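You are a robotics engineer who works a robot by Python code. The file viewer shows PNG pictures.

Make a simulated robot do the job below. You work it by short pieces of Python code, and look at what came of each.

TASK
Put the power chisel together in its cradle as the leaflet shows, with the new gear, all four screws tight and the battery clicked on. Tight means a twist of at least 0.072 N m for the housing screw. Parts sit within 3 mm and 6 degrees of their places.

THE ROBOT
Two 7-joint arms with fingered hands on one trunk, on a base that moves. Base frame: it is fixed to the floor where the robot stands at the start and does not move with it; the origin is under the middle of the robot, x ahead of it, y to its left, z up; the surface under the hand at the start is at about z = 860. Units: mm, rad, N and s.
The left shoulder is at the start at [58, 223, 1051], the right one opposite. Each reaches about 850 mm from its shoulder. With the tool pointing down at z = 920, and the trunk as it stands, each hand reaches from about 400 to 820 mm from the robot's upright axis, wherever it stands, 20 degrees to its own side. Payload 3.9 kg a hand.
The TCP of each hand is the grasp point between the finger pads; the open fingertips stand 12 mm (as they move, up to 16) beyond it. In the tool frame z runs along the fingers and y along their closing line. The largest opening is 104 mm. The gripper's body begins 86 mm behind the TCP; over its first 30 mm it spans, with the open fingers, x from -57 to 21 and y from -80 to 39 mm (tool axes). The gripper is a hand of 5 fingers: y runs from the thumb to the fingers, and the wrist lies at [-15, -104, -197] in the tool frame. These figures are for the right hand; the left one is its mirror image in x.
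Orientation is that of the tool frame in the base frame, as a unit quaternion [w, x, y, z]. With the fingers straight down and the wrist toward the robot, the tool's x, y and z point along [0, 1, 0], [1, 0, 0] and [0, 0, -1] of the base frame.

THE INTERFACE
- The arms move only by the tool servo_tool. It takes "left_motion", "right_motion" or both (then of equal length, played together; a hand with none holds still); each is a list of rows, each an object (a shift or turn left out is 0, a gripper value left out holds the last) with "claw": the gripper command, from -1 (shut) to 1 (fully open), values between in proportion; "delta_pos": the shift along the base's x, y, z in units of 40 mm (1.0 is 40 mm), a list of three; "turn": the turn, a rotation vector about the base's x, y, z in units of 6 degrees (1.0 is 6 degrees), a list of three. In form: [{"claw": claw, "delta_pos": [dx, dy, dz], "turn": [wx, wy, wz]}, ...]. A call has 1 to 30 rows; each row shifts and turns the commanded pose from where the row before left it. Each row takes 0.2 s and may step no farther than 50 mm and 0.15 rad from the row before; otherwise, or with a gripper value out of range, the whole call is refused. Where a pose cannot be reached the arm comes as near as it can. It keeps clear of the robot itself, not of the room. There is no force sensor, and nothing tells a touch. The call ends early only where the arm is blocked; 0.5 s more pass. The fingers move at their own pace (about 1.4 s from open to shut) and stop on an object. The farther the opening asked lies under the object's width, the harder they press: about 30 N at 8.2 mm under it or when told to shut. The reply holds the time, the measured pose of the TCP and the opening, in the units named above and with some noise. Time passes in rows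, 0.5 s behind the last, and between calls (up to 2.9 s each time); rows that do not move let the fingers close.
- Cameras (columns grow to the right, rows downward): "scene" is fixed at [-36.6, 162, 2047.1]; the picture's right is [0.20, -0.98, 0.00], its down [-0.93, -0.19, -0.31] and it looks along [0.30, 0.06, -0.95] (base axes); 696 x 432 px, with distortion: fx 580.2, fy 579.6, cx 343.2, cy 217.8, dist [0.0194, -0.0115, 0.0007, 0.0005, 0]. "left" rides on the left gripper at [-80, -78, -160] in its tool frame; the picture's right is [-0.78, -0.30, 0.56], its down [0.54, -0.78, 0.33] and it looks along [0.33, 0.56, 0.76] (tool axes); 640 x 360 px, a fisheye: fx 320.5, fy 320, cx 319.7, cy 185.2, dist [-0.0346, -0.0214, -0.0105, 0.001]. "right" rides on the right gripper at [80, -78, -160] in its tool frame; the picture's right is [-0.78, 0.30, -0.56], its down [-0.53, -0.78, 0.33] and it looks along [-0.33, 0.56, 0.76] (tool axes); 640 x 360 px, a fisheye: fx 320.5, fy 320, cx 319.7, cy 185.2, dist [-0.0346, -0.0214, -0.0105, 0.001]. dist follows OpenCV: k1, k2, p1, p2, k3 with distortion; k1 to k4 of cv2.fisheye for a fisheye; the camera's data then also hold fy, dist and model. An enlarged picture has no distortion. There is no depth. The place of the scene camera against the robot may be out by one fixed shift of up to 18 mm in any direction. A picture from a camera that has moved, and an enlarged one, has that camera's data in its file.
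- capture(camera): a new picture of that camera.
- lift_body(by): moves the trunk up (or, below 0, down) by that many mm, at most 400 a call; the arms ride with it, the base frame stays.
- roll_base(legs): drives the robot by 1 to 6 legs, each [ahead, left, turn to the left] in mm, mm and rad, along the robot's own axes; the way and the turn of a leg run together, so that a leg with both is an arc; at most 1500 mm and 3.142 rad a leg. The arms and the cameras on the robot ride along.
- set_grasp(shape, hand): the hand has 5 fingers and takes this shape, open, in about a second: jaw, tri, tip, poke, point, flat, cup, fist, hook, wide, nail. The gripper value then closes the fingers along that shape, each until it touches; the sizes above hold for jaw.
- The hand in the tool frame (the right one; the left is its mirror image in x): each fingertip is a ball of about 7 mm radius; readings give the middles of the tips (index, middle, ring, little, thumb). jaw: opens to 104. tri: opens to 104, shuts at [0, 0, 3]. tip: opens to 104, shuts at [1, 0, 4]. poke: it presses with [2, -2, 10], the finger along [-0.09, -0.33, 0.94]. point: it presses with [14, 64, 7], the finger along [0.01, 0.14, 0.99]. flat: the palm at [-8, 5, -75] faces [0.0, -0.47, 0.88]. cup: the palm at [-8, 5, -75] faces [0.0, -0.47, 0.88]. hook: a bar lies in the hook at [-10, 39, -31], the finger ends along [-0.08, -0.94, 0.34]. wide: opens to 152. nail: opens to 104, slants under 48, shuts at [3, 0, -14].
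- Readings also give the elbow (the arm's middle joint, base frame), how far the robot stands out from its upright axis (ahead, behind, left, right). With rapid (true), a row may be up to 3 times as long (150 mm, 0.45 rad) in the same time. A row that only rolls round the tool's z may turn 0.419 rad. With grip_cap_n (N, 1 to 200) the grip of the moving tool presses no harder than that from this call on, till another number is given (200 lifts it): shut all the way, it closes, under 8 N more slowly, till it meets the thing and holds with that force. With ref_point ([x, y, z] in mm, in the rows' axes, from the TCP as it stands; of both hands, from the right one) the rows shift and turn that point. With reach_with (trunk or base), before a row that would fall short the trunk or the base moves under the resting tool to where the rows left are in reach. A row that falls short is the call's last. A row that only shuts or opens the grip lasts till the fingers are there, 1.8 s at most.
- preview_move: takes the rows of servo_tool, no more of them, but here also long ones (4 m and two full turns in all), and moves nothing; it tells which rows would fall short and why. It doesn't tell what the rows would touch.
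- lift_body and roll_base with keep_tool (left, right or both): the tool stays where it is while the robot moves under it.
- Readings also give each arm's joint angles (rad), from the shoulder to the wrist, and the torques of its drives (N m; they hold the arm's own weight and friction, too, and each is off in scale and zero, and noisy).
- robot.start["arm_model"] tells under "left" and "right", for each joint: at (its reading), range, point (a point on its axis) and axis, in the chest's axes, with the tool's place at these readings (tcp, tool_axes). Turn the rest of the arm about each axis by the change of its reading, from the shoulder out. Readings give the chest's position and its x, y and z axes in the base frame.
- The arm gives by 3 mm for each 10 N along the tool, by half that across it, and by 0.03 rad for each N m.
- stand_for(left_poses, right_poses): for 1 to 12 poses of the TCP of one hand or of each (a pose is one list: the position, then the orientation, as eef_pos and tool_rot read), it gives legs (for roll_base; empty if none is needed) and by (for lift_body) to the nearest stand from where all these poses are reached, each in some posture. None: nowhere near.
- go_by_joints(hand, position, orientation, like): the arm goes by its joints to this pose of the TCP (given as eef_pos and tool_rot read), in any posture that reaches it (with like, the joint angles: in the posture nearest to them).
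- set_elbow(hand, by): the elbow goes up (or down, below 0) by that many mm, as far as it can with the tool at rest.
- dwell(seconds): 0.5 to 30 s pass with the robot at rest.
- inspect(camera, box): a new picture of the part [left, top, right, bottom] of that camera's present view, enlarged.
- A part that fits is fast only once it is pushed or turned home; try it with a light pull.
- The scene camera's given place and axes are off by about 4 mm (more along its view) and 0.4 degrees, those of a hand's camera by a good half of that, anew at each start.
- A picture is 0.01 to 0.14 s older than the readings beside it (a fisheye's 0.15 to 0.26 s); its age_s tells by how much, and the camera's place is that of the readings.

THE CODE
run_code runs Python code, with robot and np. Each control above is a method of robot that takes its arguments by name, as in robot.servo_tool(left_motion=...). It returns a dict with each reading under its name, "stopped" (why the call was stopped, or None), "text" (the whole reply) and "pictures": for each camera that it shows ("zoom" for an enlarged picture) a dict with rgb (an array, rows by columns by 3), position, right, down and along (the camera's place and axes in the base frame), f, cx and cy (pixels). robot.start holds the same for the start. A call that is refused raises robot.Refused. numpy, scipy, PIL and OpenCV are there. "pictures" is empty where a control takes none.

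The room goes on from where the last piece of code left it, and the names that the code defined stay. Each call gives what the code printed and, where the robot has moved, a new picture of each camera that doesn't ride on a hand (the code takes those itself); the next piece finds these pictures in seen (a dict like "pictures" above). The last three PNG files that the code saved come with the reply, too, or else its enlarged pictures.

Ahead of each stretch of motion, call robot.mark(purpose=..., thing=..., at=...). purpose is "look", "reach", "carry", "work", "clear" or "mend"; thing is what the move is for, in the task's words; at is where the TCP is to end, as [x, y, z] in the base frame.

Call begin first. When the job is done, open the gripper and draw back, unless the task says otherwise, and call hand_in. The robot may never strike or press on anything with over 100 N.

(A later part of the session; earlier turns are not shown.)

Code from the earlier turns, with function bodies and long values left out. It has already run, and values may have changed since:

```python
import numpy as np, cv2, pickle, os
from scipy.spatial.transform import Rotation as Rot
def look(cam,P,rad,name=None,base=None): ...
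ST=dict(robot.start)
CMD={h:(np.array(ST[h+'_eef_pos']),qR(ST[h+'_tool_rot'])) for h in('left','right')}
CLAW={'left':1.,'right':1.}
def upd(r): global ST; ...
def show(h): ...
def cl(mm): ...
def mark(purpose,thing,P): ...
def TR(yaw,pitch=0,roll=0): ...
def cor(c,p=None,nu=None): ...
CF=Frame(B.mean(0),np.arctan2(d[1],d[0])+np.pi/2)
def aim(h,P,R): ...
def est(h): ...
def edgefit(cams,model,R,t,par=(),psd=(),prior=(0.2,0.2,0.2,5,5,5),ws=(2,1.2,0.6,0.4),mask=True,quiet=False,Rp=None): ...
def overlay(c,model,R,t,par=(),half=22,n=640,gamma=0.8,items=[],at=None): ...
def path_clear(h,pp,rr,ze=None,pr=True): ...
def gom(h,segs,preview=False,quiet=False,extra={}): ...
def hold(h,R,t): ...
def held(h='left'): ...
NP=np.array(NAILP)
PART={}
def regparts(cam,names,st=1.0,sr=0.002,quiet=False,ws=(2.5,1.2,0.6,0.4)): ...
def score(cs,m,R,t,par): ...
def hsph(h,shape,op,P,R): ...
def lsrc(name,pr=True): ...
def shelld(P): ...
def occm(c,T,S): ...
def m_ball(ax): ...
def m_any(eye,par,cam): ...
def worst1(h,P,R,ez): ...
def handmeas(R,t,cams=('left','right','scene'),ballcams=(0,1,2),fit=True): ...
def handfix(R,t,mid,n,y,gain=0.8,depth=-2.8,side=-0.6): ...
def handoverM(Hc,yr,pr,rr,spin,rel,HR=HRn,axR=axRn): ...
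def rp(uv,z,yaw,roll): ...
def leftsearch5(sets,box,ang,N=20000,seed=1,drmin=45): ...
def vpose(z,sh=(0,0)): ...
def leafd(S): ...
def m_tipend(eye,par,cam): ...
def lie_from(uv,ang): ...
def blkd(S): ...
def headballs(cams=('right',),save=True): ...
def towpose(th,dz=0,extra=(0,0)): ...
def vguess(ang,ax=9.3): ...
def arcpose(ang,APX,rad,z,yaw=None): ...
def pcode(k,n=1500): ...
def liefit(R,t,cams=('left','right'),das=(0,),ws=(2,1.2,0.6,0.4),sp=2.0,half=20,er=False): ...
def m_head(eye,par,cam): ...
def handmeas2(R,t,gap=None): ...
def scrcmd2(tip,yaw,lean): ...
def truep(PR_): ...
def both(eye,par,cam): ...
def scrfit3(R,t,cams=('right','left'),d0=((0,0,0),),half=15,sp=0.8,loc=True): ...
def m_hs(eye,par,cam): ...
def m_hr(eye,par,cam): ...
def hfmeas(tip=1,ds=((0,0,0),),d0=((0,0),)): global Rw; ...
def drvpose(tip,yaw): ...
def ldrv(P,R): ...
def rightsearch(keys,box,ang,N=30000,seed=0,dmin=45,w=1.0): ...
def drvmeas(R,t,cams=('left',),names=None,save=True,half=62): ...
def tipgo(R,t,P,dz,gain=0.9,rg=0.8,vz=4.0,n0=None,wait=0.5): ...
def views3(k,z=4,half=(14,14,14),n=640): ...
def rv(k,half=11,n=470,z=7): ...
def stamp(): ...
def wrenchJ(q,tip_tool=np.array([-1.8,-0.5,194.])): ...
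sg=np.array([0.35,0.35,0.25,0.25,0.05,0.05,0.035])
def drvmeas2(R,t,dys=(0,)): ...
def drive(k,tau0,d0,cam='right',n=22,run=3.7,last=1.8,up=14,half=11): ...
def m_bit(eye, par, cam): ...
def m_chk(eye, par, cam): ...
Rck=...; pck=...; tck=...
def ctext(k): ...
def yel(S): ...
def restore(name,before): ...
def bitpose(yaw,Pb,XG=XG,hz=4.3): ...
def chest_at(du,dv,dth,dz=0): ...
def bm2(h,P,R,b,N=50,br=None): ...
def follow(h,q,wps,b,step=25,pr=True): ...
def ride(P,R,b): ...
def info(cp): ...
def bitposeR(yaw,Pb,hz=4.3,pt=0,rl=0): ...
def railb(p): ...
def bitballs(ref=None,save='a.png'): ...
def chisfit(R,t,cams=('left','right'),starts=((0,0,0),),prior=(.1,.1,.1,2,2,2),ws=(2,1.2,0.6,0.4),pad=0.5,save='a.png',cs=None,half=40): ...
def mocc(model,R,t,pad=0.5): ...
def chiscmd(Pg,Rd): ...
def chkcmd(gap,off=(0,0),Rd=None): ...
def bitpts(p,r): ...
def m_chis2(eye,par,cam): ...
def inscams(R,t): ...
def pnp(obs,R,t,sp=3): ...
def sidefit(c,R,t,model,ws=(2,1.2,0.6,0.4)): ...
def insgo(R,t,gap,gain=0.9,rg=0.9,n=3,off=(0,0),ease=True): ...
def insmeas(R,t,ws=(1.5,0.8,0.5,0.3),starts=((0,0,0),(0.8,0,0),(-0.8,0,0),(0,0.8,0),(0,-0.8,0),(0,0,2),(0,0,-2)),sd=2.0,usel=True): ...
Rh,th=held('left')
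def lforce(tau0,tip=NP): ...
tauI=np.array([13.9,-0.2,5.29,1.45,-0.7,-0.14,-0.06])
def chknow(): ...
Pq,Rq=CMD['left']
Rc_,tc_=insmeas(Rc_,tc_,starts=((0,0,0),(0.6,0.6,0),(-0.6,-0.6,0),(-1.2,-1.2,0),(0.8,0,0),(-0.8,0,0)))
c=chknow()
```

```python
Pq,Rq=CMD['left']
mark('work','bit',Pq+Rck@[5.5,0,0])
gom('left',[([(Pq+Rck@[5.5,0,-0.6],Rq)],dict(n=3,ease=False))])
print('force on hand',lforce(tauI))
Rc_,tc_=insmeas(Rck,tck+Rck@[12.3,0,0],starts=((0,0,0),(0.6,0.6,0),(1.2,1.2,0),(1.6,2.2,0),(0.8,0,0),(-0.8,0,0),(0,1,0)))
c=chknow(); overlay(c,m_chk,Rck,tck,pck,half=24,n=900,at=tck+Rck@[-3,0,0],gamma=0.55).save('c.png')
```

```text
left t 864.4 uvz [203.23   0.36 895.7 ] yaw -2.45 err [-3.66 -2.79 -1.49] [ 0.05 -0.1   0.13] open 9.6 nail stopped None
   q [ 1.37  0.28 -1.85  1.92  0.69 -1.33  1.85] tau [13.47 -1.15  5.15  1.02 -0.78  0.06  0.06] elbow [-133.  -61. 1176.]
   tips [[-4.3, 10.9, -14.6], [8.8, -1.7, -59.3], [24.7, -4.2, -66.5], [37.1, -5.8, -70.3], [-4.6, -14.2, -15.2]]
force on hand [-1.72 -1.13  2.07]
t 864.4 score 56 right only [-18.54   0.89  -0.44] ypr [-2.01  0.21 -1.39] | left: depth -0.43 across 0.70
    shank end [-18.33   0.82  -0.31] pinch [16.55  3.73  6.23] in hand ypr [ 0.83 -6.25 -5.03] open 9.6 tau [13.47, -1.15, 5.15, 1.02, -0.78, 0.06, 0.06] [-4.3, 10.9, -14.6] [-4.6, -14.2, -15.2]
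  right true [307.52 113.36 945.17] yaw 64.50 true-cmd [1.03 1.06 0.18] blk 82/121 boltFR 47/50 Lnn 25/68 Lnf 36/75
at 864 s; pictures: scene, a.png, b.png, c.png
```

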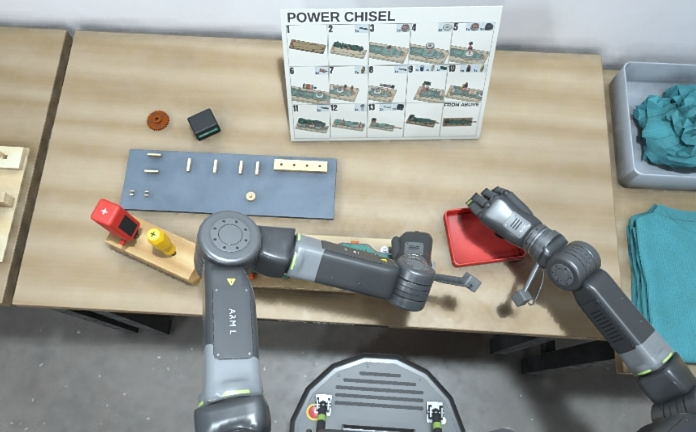

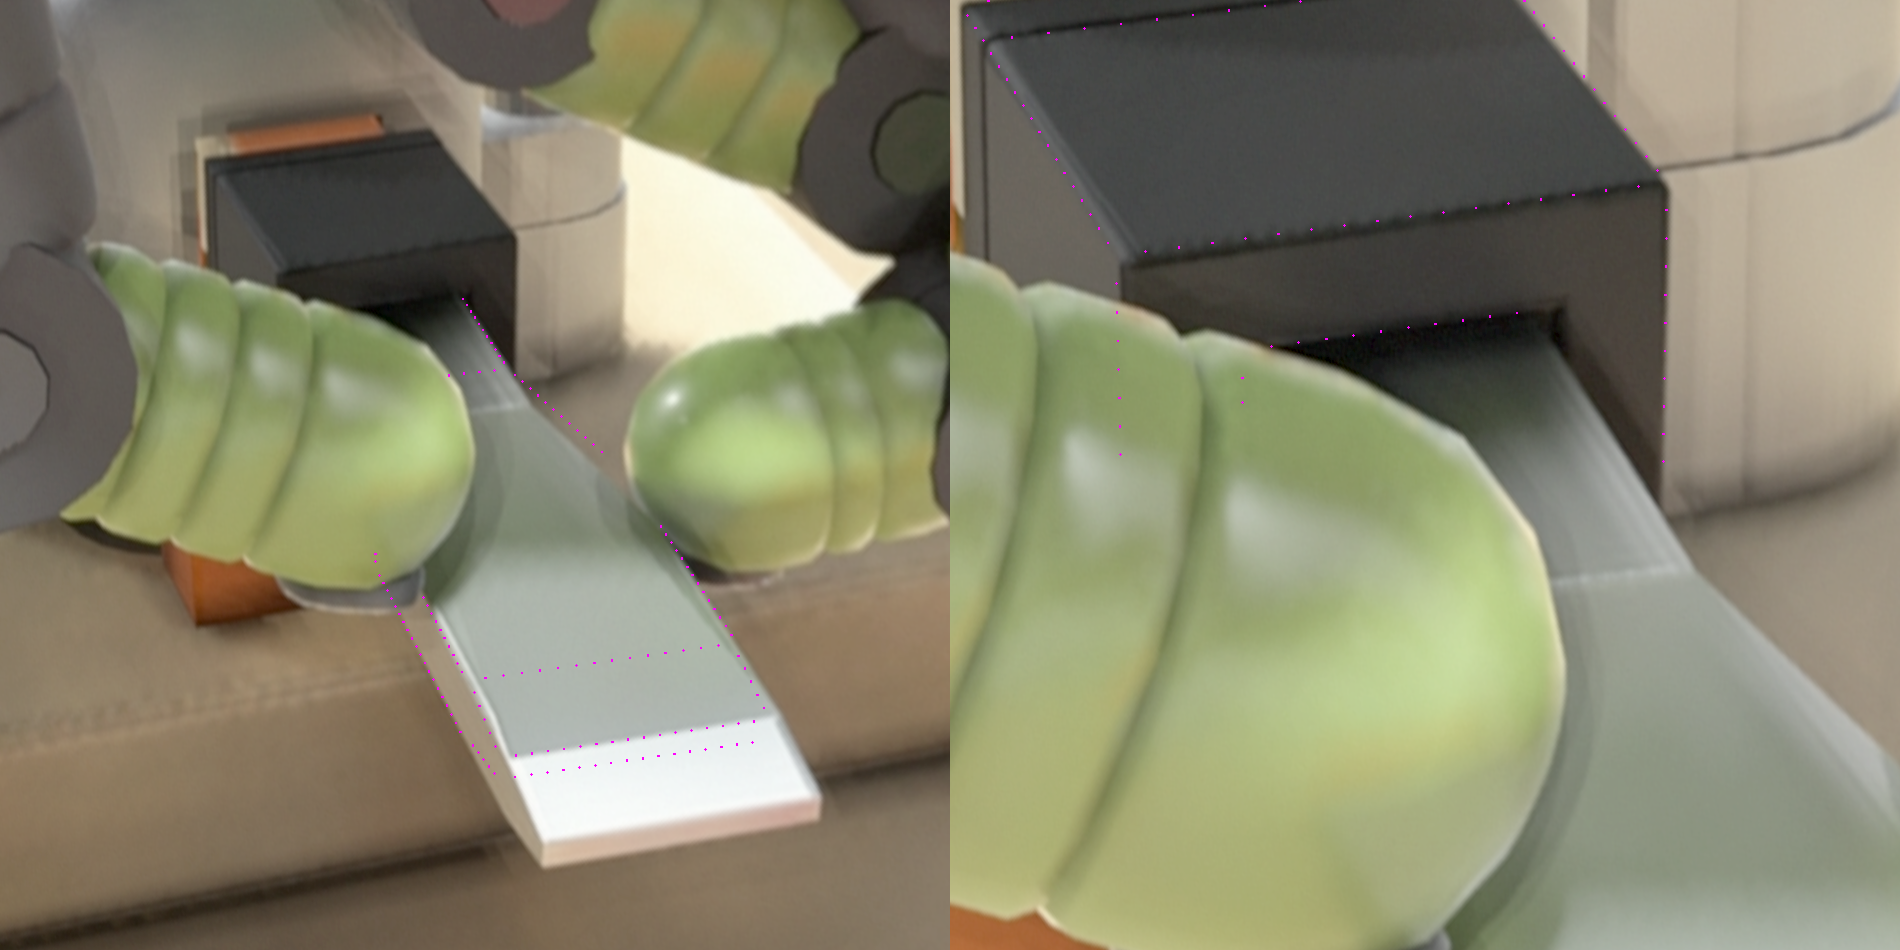

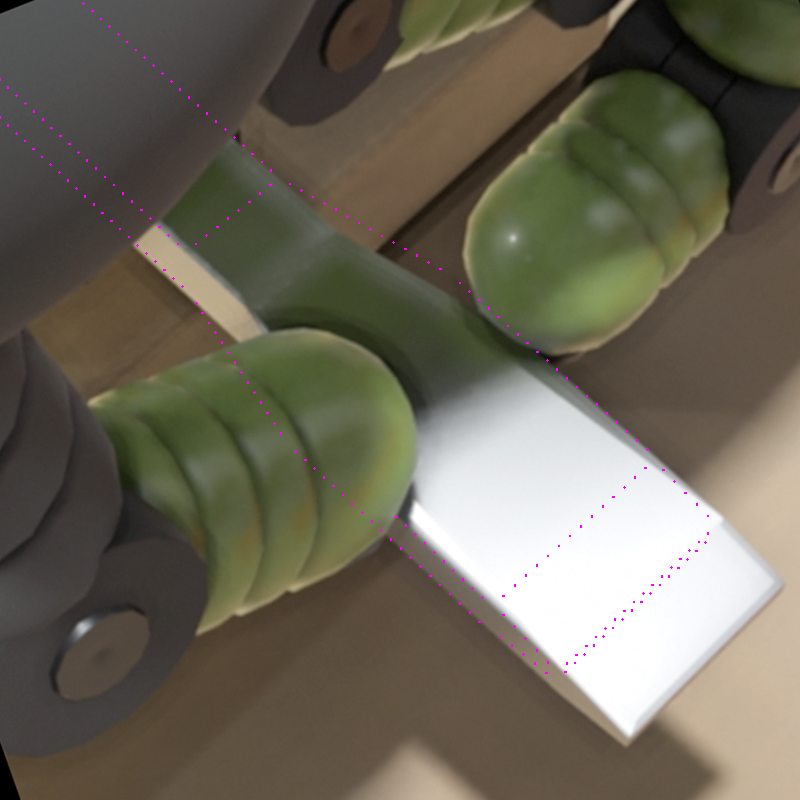

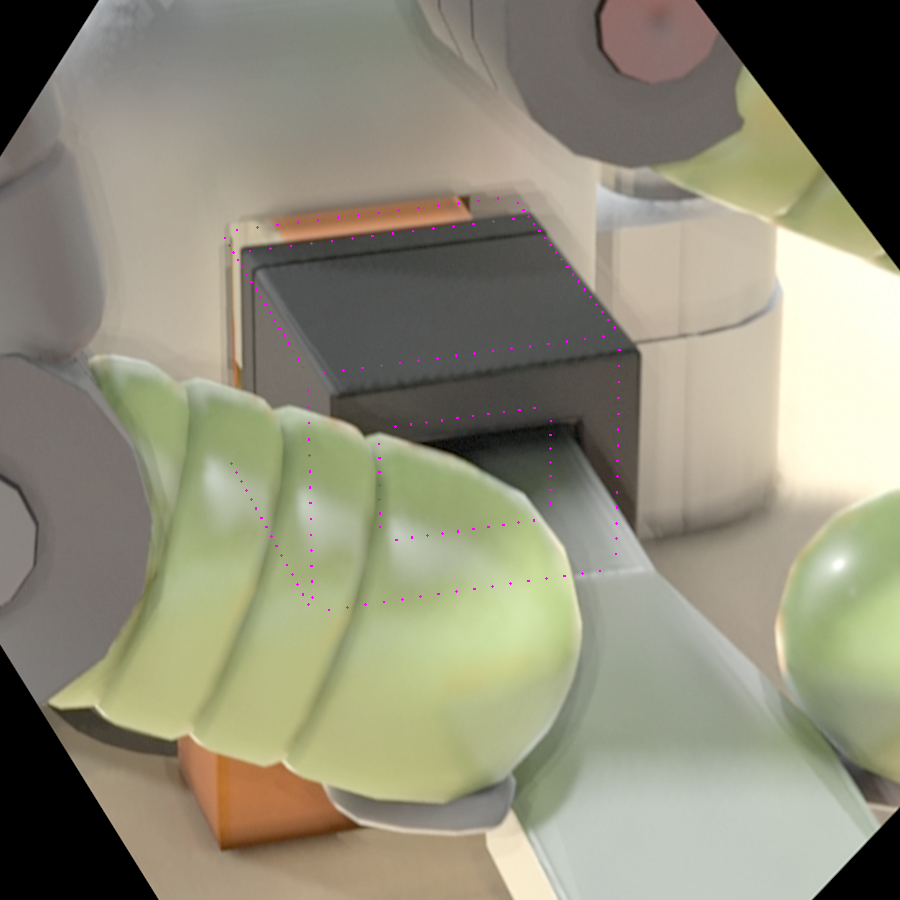

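```python
tck0=tck.copy()
def chkfit(d0=(0,1.5,3),save='c.png',Rb_=None,tb_=None):
    """the plunger's place along its axis, from the right camera registered on fixed things"""
    global tck
    base=regparts('right',['blk','boltBR','boltFR','Lnn','Lnf'],quiet=True); c=cor(look('right',tck0,24,base=base)); c.update({a:cor(base)[a] for a in('position','right','down','along')})
    pe_,Re_=est('left'); S=hsph('left','nail',max(2,ST['left_opening']),pe_,Re_).copy(); S[:,3]-=2.5; best=None
    for d in d0:
        t1=tck0+Rck@[d,0,0]; Pb=t1+np.array([[x,y,z] for x in range(2,14,2) for y in(-2.5,0,2.5) for z in(-1,1)])@Rck.T; S2=np.r_[S,np.c_[Pb,np.full(len(Pb),3.0)]]
        oks=[occm(c['position'],e['P']@Rck.T+t1,S2)>0 for e in m_chk(Rck.T@(c['position']-t1),pck,'')]
        def mk(eye,par,cam,oks=oks):
            out=[]
            for e,ok in zip(m_chk(eye,par,cam),oks):
                if ok.sum()>=2: e=dict(e); e['P']=e['P'][ok]; e['T']=e['T'][ok]; out.append(e)
            return out
        R2,t2,_=edgefit([c],mk,Rck,t1,pck,psd=[1e-3]*6,prior=(1e-5,1e-5,1e-5,1.5,.4,.15),ws=(1.0,0.6,0.4,0.3),mask=False,quiet=True); sc=score([c],mk,R2,t2,pck)
        if best is None or sc>best[0]: best=(sc,t2,mk)
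    tck=best[1]; PART['chk']=(Rck,tck,pck); print('chuck moved',Rck.T@(tck-tck0),'score %.0f'%best[0]); overlay(c,best[2],Rck,tck,pck,half=24,n=800,at=tck0+Rck@[-3,0,0],gamma=0.55).save(save)
chkfit()
Rc_,tc_=insmeas(Rck@Rot.from_euler('Y',1.5,degrees=True).as_matrix(),tck+Rck@[14.6,0,-0.5],starts=((0,0,0),(0.6,0.6,0),(-0.6,-0.6,0),(0,0,-2),(0.8,0,0),(-0.8,0,0),(0,1,0)))
```

```text
chuck moved [ 2.02  0.59 -0.02] score 63
t 864.4 score 95 right only [-13.22   0.21   0.64] ypr [-0.97  2.4  -1.18] | left: depth 1.74 across -0.01
    shank end [-14.05   0.52   0.08] pinch [10.05  2.62  7.16] in hand ypr [-0.23 -8.41 -5.22] open 9.6 tau [13.47, -1.15, 5.15, 1.02, -0.78, 0.06, 0.06] [-4.3, 10.9, -14.6] [-4.6, -14.2, -15.2]
at 864 s; pictures: c.png, a.png, b.png
```

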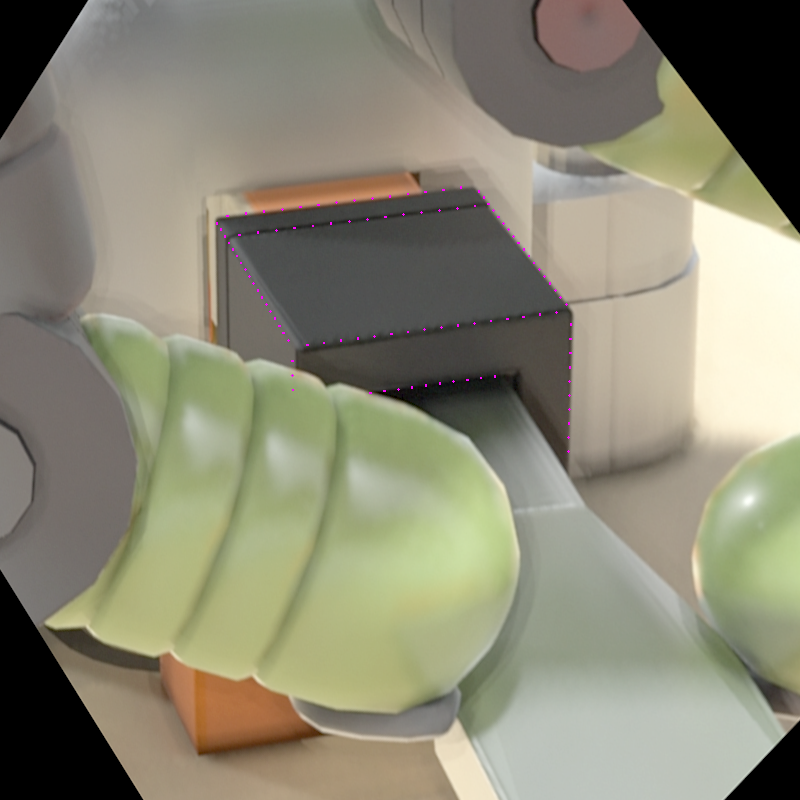

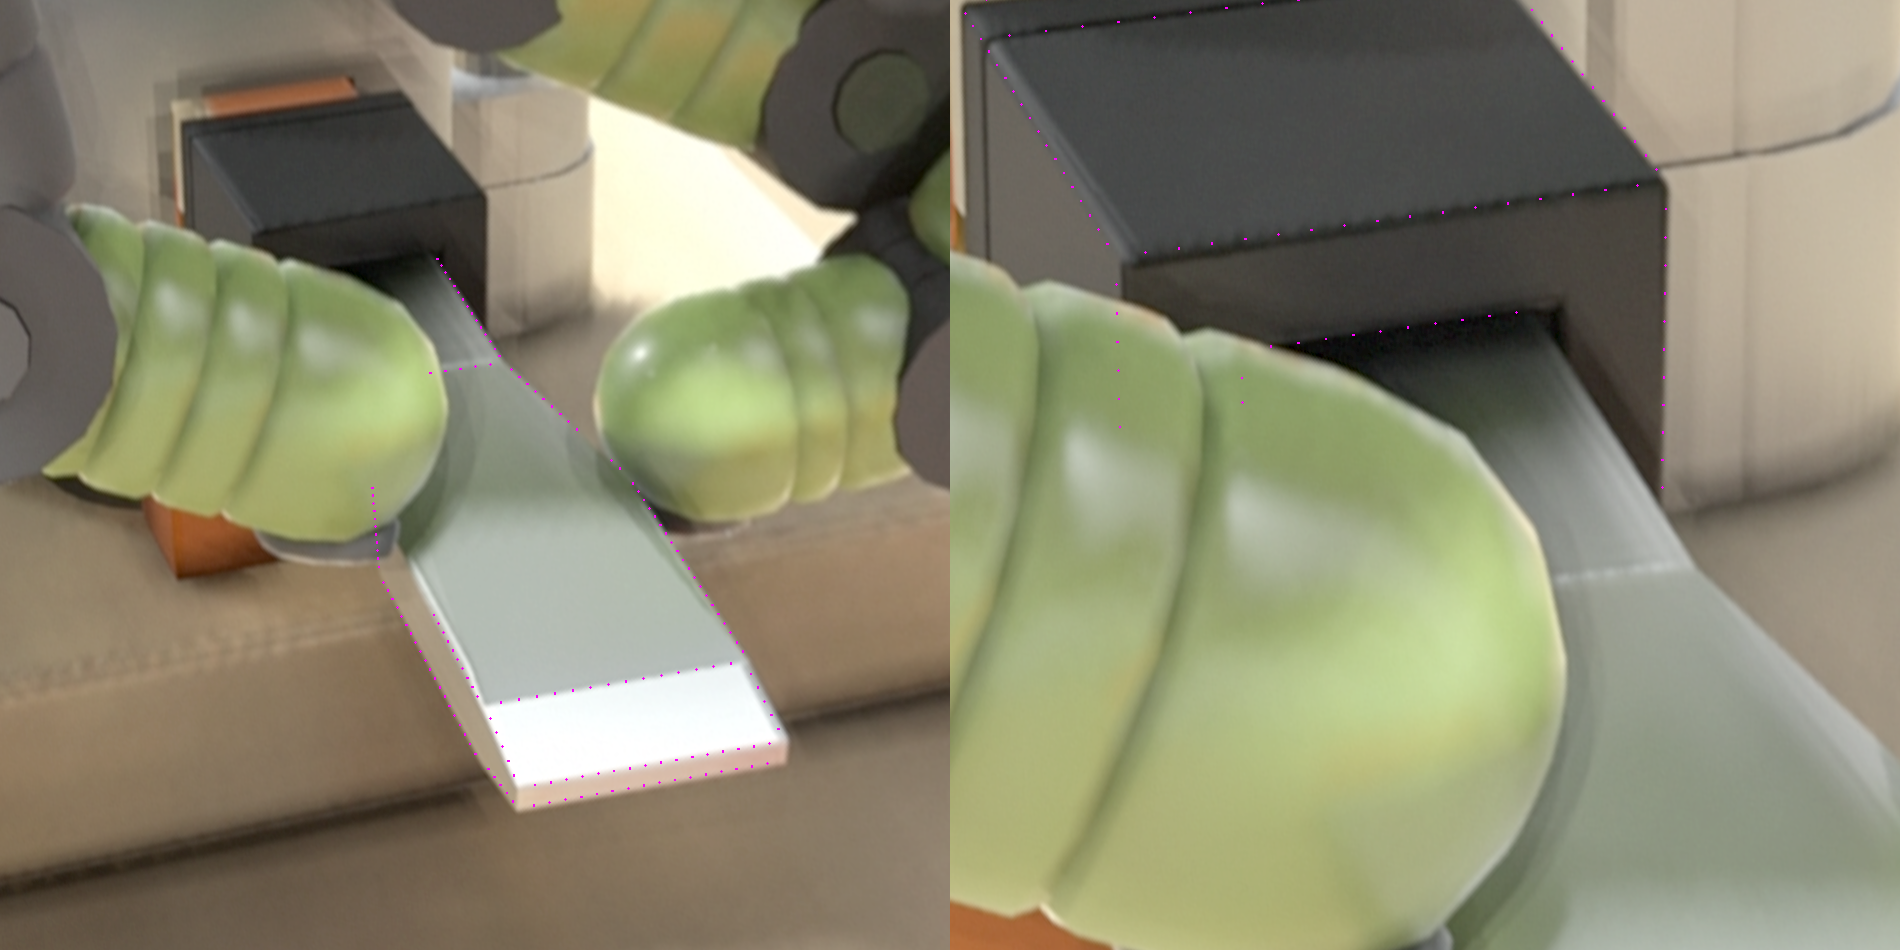

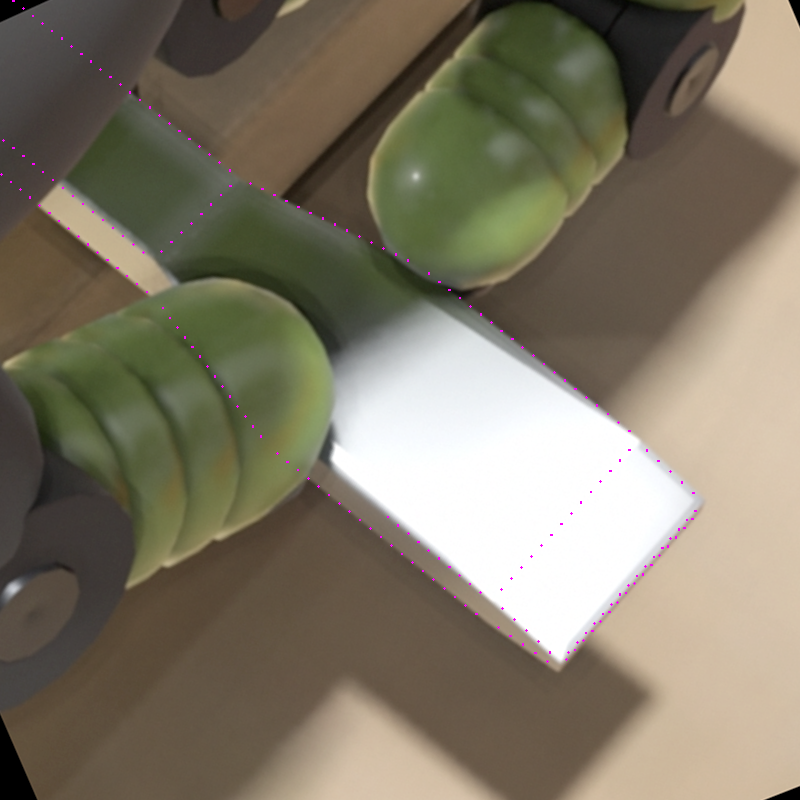

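```python
Pq,Rq=CMD['left']; Rg=TR(-1.0); Gp=tc_+Rc_@[21.5,0.6,0]
PG_,RG_=aim('left',Gp-Rg@NP,Rg); print(CF.l(Pq),CF.l(PG_))
S=hsph('left','nail',14,Gp-Rg@NP+Rck@[-9,0,0],Rg); print('pushed: shell',(shelld(S[:,:3])-S[:,3]).min(),'chuck',(np.linalg.norm(np.maximum(np.abs((S[:,:3]-tck0)@Rck+[9.5,0,0])-[9.5,8.5,7],0),axis=1)-S[:,3]).min())
segs=[([(Pq,Rq)],dict(n=2,claw=cl(25))),([(PG_,RG_)],dict(n=4))]
pl,rl_=gom('left',segs,preview=True); path_clear('left',pl,rl_)
```

```text
[206.9    3.15 897.19] [216.52   2.27 889.59]
pushed: shell 6.69195601378485 chuck 6.005175546889143
6 rows: every row is in reach
clr [141. 141. 141. 145. 154. 164. 167.] 
margin [0.61 0.61 0.61 0.61 0.61 0.56 0.54] 
elbow z [1181. 1181. 1181. 1181. 1179. 1177. 1177.] 
q end [ 1.36  0.16 -1.9   1.87  0.62 -1.47  1.9 ]
at 864 s; pictures: scene
```

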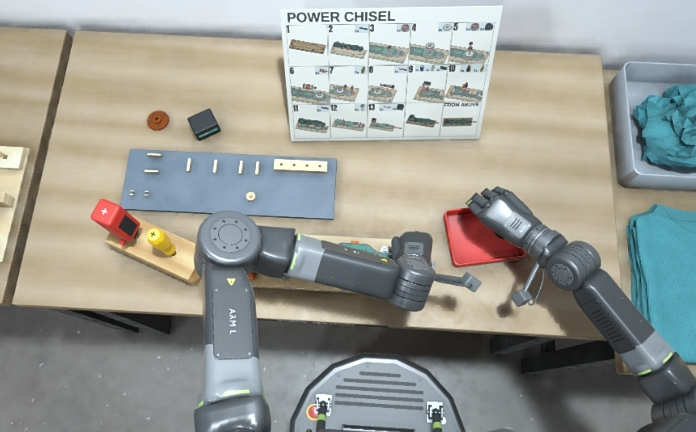

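```python
mark('mend','bit',Gp-Rg@NP)
gom('left',segs)
def padview(R,t):
    pe_,Re_=est('left'); F=np.array(ST['left_fingertips']); cs=[cor(look(c,pe_+Re_@NP,36)) for c in('left','right')]; AX=([0,-1,0.1],[0,1,0.1]); Bs=[]
    for nm,f,ax,r in zip(('index','thumb'),(F[0],F[4]),AX,(7.0,7.8)):
        _,tb,_=edgefit(cs,m_ball(Re_@np.array(ax)),np.eye(3),pe_+Re_@f,[r],psd=[.01],prior=(1e-5,1e-5,1e-5,1.0,1.0,1.0),ws=(2.5,1.5,0.8),mask=False,quiet=True); Bs.append(tb)
        print('  ',nm,'in bit axes',R.T@(tb-t),'by reading',R.T@(pe_+Re_@f-t))
    return Bs
regparts('left',['boltFR','blk'],quiet=True); chkfit(d0=(2,))
Rc_,tc_=insmeas(Rc_,tc_,starts=((0,0,0),(0.6,0.6,0),(-0.6,-0.6,0),(0,0,1),(0,0,-1)))
Bs=padview(Rc_,tc_)
```

```text
left t 866.8 uvz [212.52  -0.36 889.6 ] yaw -1.32 err [-3.99 -2.63  0.01] [-0.31 -0.11 -0.14] open 24.6 nail stopped None
   q [ 1.36  0.16 -1.9   1.89  0.62 -1.48  1.9 ] tau [13.55 -0.49  5.21  1.   -0.65 -0.51  0.01] elbow [ -89.  -55. 1174.]
   tips [[-3.4, 18.7, -14.2], [8.8, -3.8, -48.2], [25.6, -6.8, -55.8], [36.1, -8.5, -61.5], [-2.1, -20.3, -14.5]]
chuck moved [1.22 0.59 0.04] score 55
t 866.8 score 75 right only [-13.08  -0.07   0.41] ypr [-1.01  2.48 -0.39] | left: depth -1.25 across -0.20
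    shank end [-12.49  -0.29   0.81] pinch [21.5   0.61 -0.17] in hand ypr [ 0.38 -2.37 -0.21] open 24.6 tau [13.55, -0.49, 5.21, 1.0, -0.65, -0.51, 0.01] [-3.4, 18.7, -14.2] [-2.1, -20.3, -14.5]
   index in bit axes [22.35 19.75 -0.55] by reading [22.79 18.81 -0.38]
   thumb in bit axes [ 22.03 -20.83   0.11] by reading [ 21.73 -20.19   0.01]
at 867 s; pictures: scene, c.png, a.png, b.png
```

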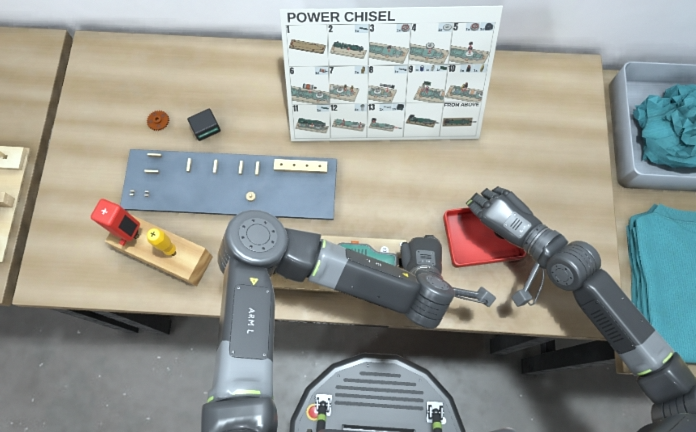

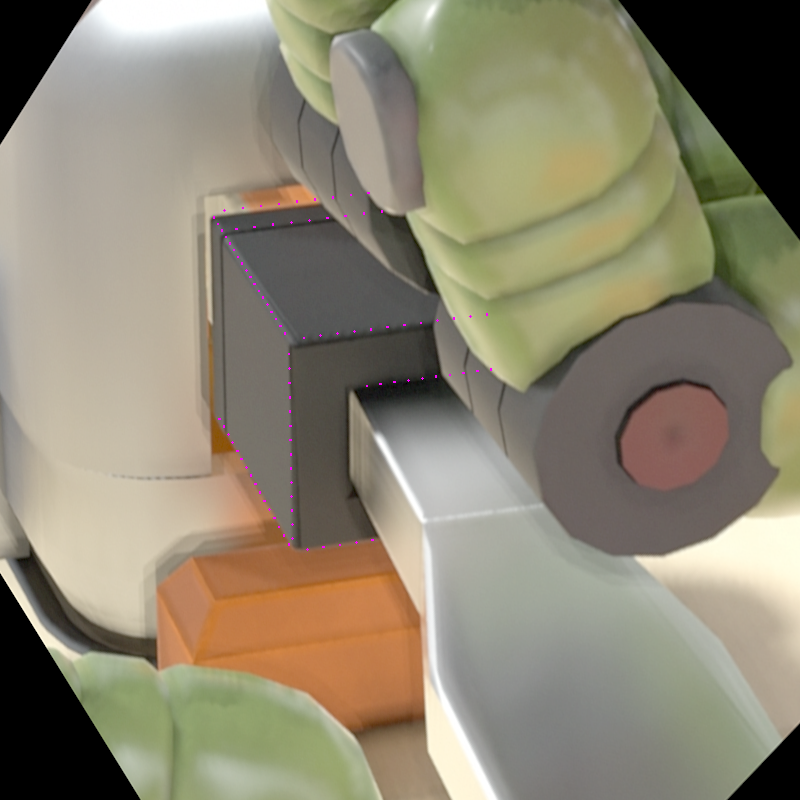

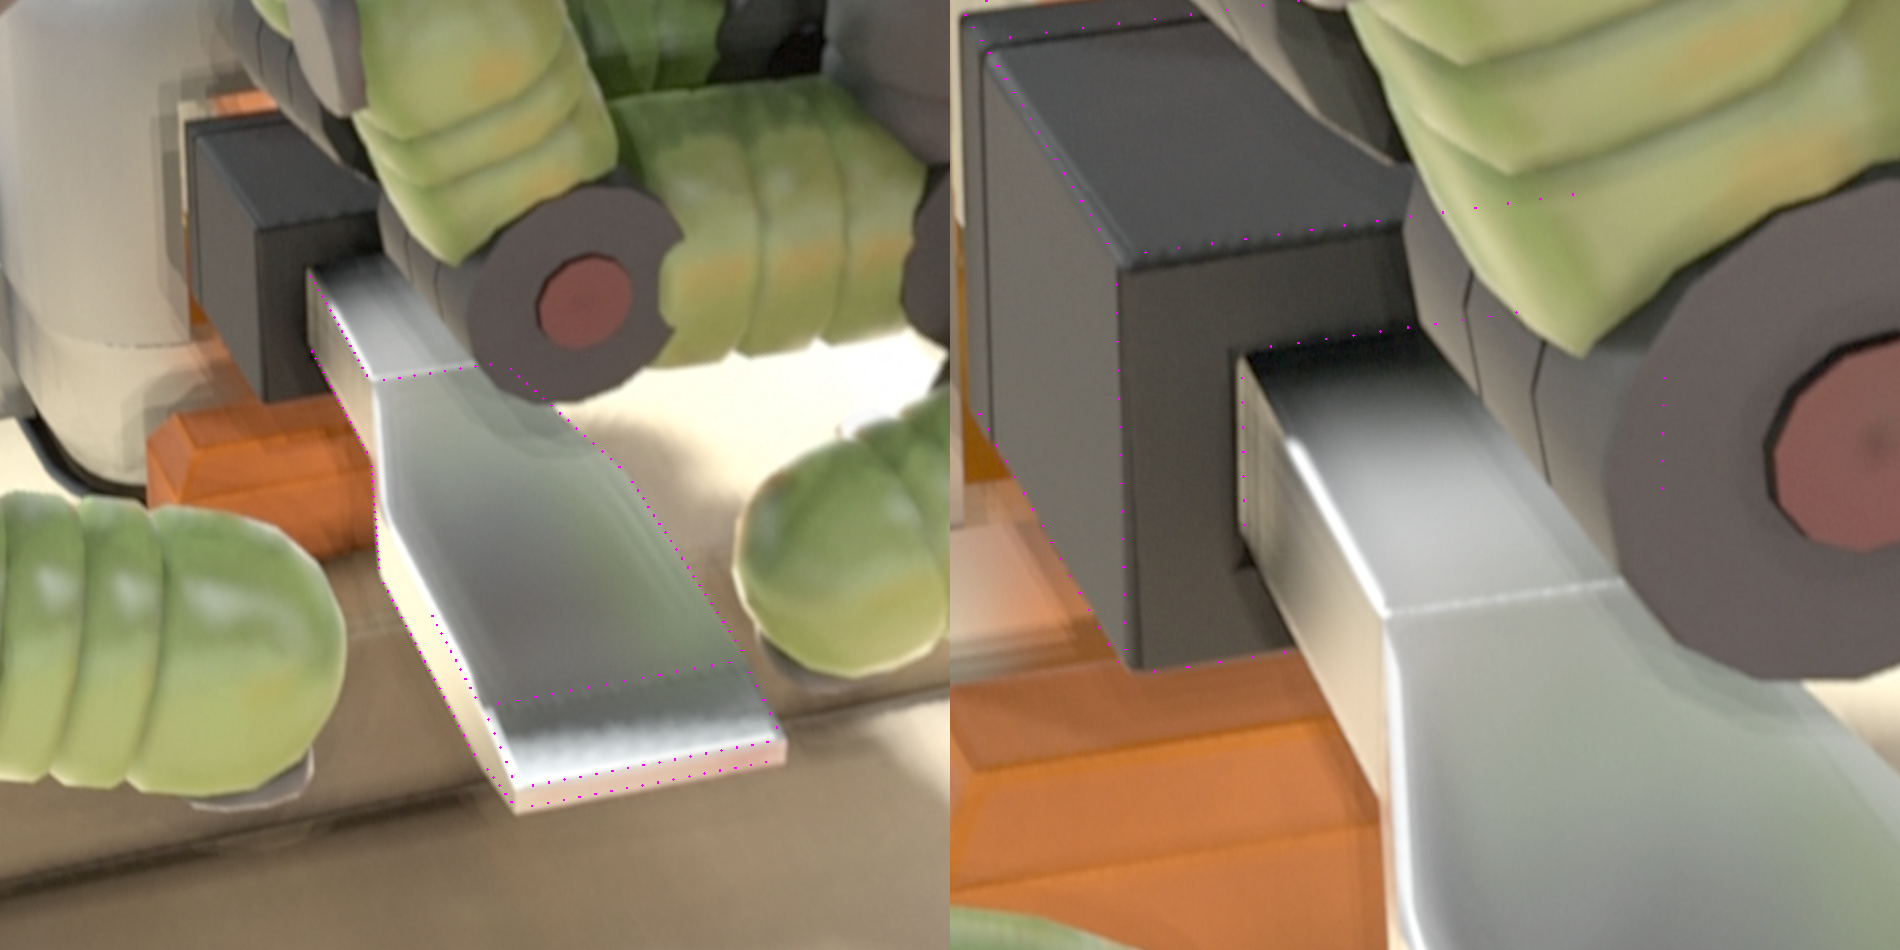

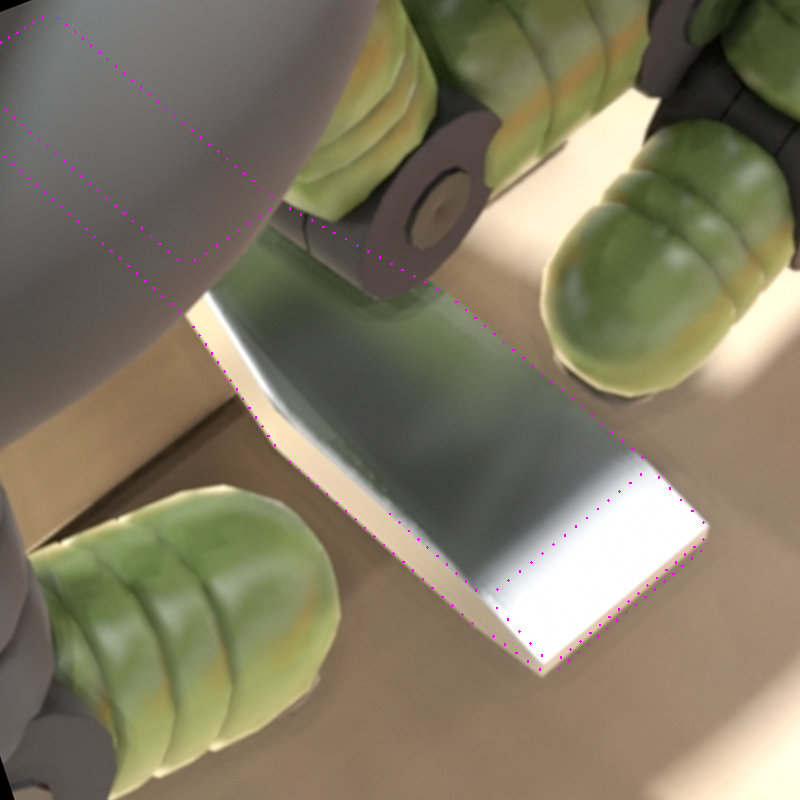

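```python
tauI=np.array(ST['left_joint torques'],float)
r=upd(robot.servo_tool(left_motion=[{'claw':-1.0},{'delta_pos':(np.array([0,0,0.9])/40).tolist()}],grip_cap_n=22)); CLAW['left']=-1.0; CMD['left']=(CMD['left'][0]+[0,0,0.9],CMD['left'][1]); show('left')
print('force on hand',lforce(tauI))
regparts('left',['boltFR','blk'],quiet=True); chkfit(d0=(2,))
Rc_,tc_=insmeas(Rc_,tc_,starts=((0,0,0),(0.6,0.6,0),(-0.6,-0.6,0),(0,-1,0),(-1,0,0),(1,0,0)))
Bs=padview(Rc_,tc_)
```

```text
left t 868.1 uvz [214.15  -0.29 890.3 ] yaw -1.16 err [-2.37 -2.56 -0.19] [-0.15 -0.12  0.02] open 10.8 nail stopped None
   q [ 1.36  0.16 -1.9   1.89  0.62 -1.48  1.9 ] tau [14.42 -0.16  5.51  1.45 -0.95 -0.36  0.01] elbow [ -89.  -55. 1175.]
   tips [[-6.3, 11.0, -13.9], [9.0, -4.1, -51.8], [24.6, -7.1, -59.9], [35.6, -7.6, -65.0], [-3.2, -14.0, -16.1]]
force on hand [-0.89 -0.48 -1.18]
chuck moved [ 1.15  0.1  -0.01] score 54
t 868.1 score 55 right only [-11.94  -0.79   1.72] ypr [-0.64  2.5  -2.44] | left: depth 1.51 across -0.43
    shank end [-12.66  -0.53   1.24] pinch [21.79  1.37 -1.23] in hand ypr [-0.06 -2.47  1.64] open 10.8 tau [14.42, -0.16, 5.51, 1.45, -0.95, -0.36, 0.01] [-6.3, 11.0, -13.9] [-3.2, -14.0, -16.1]
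   index in bit axes [24.81  9.92 -0.56] by reading [26.1  11.88 -1.24]
   thumb in bit axes [ 21.99 -12.86  -0.77] by reading [ 22.92 -13.17   0.1 ]
at 868 s; pictures: scene, c.png, a.png, b.png
```

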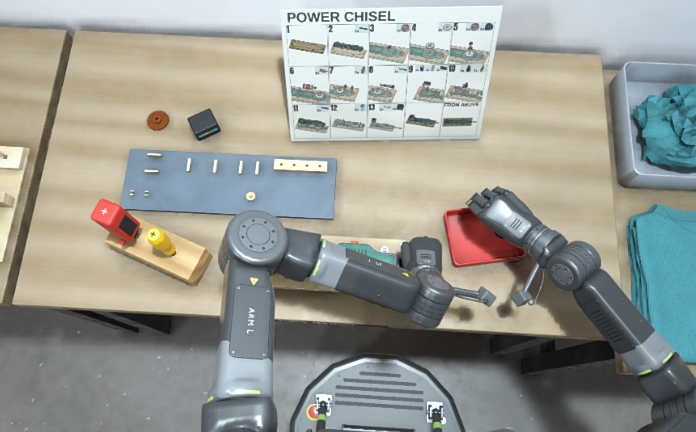

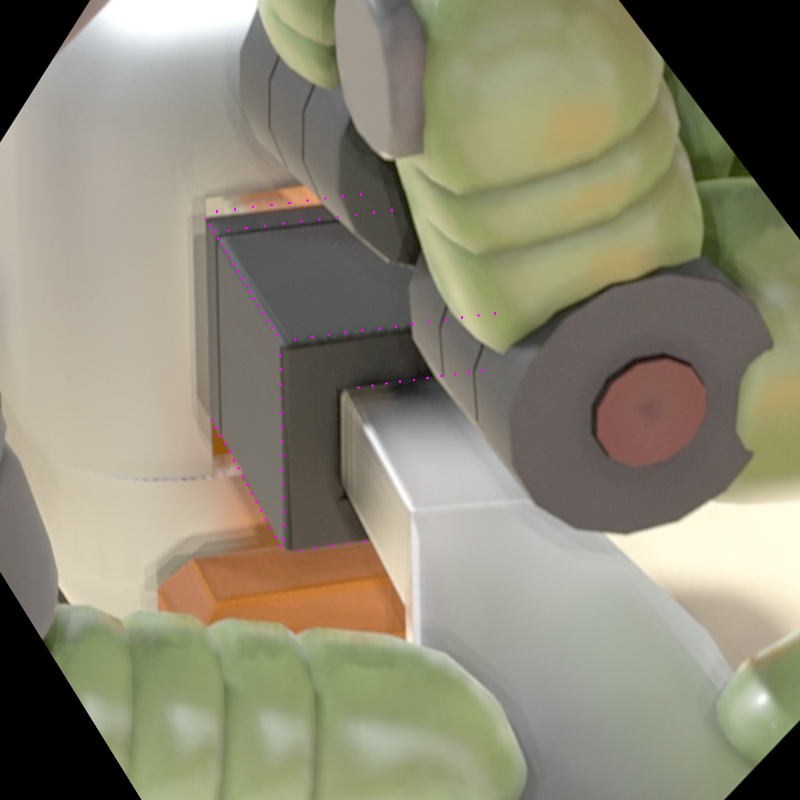

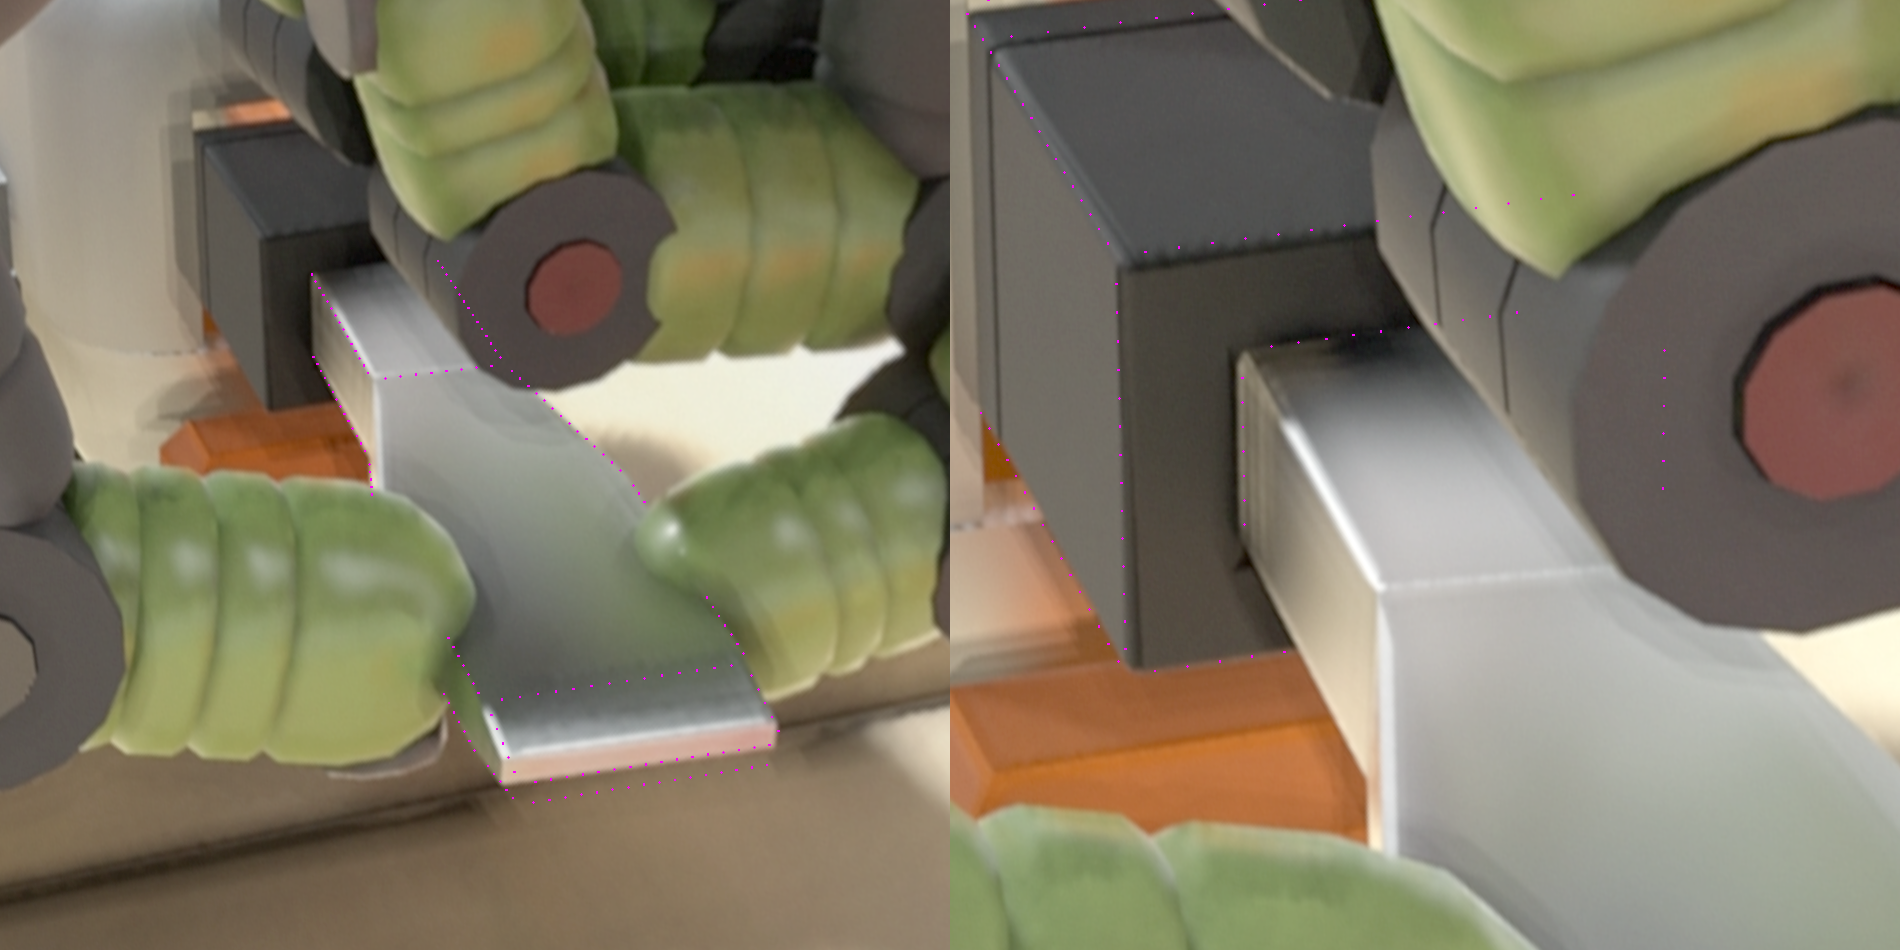

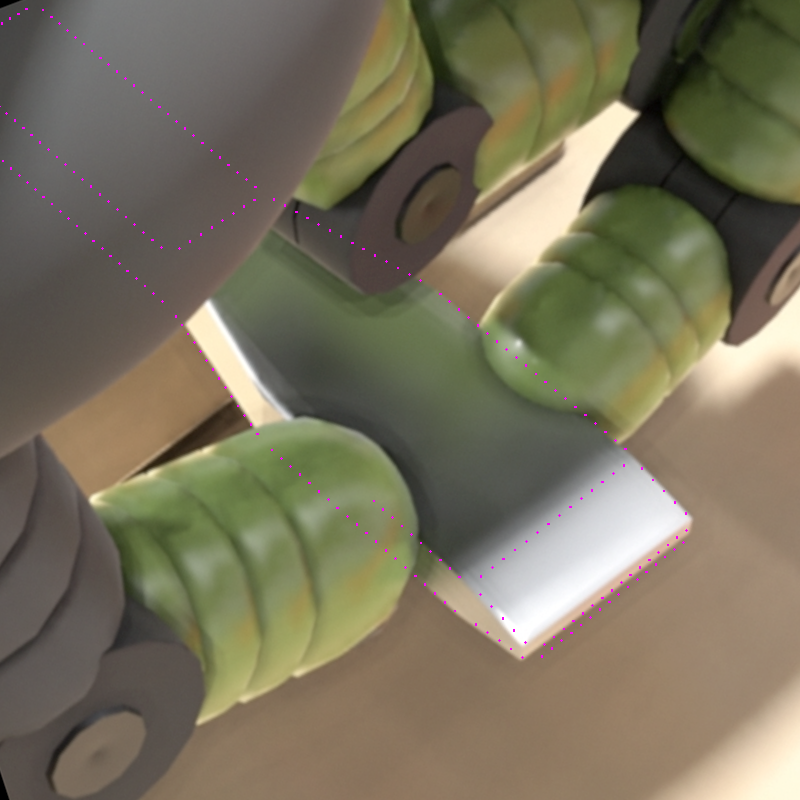

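```python
tauI=0.5*(tauI+np.array(ST['left_joint torques'],float)); Pq,Rq=CMD['left']; PGRIP=Pq.copy()
mark('work','bit',Pq+Rck@[-9,0,0])
gom('left',[([(Pq+Rck@[-8.5,0.3,0.6],Rq)],dict(n=5,ease=False))])
print('force on hand',lforce(tauI))
regparts('left',['boltFR','blk'],quiet=True); chkfit(d0=(0,-1))
Rc_,tc_=insmeas(Rck,tck+Rck@[12.2,0,0],starts=((0,0,0),(0.6,0.6,0),(-0.6,-0.6,0),(0,-1,0),(0,1,0),(-1,0,0),(1,0,0)))
```

```text
left t 869.4 uvz [208.56  -1.21 890.4 ] yaw -1.49 err [ 0.54 -3.88 -0.69] [-0.24 -0.19 -0.3 ] open 8.9 nail stopped None
   q [ 1.36  0.18 -1.9   1.91  0.61 -1.48  1.9 ] tau [13.07  2.06  3.51  0.58 -0.42 -1.36 -0.23] elbow [ -98.  -56. 1174.]
   tips [[-3.1, 11.4, -14.5], [8.3, -2.4, -59.4], [24.9, -6.2, -64.2], [37.2, -6.0, -70.8], [-3.7, -14.0, -14.8]]
force on hand [ 4.77 -0.51  1.89]
chuck moved [-1.45 -0.62 -0.05] score 55
t 869.4 score 69 right only [-14.73  -0.36   0.94] ypr [-0.59  0.76 -3.08] | left: depth -0.68 across 0.19
    shank end [-14.39  -0.48   1.15] pinch [20.94  2.86 -1.46] in hand ypr [-0.22 -0.87  2.44] open 8.9 tau [13.07, 2.06, 3.51, 0.58, -0.42, -1.36, -0.23] [-3.1, 11.4, -14.5] [-3.7, -14.0, -14.8]
at 869 s; pictures: scene, c.png, a.png, b.png
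```

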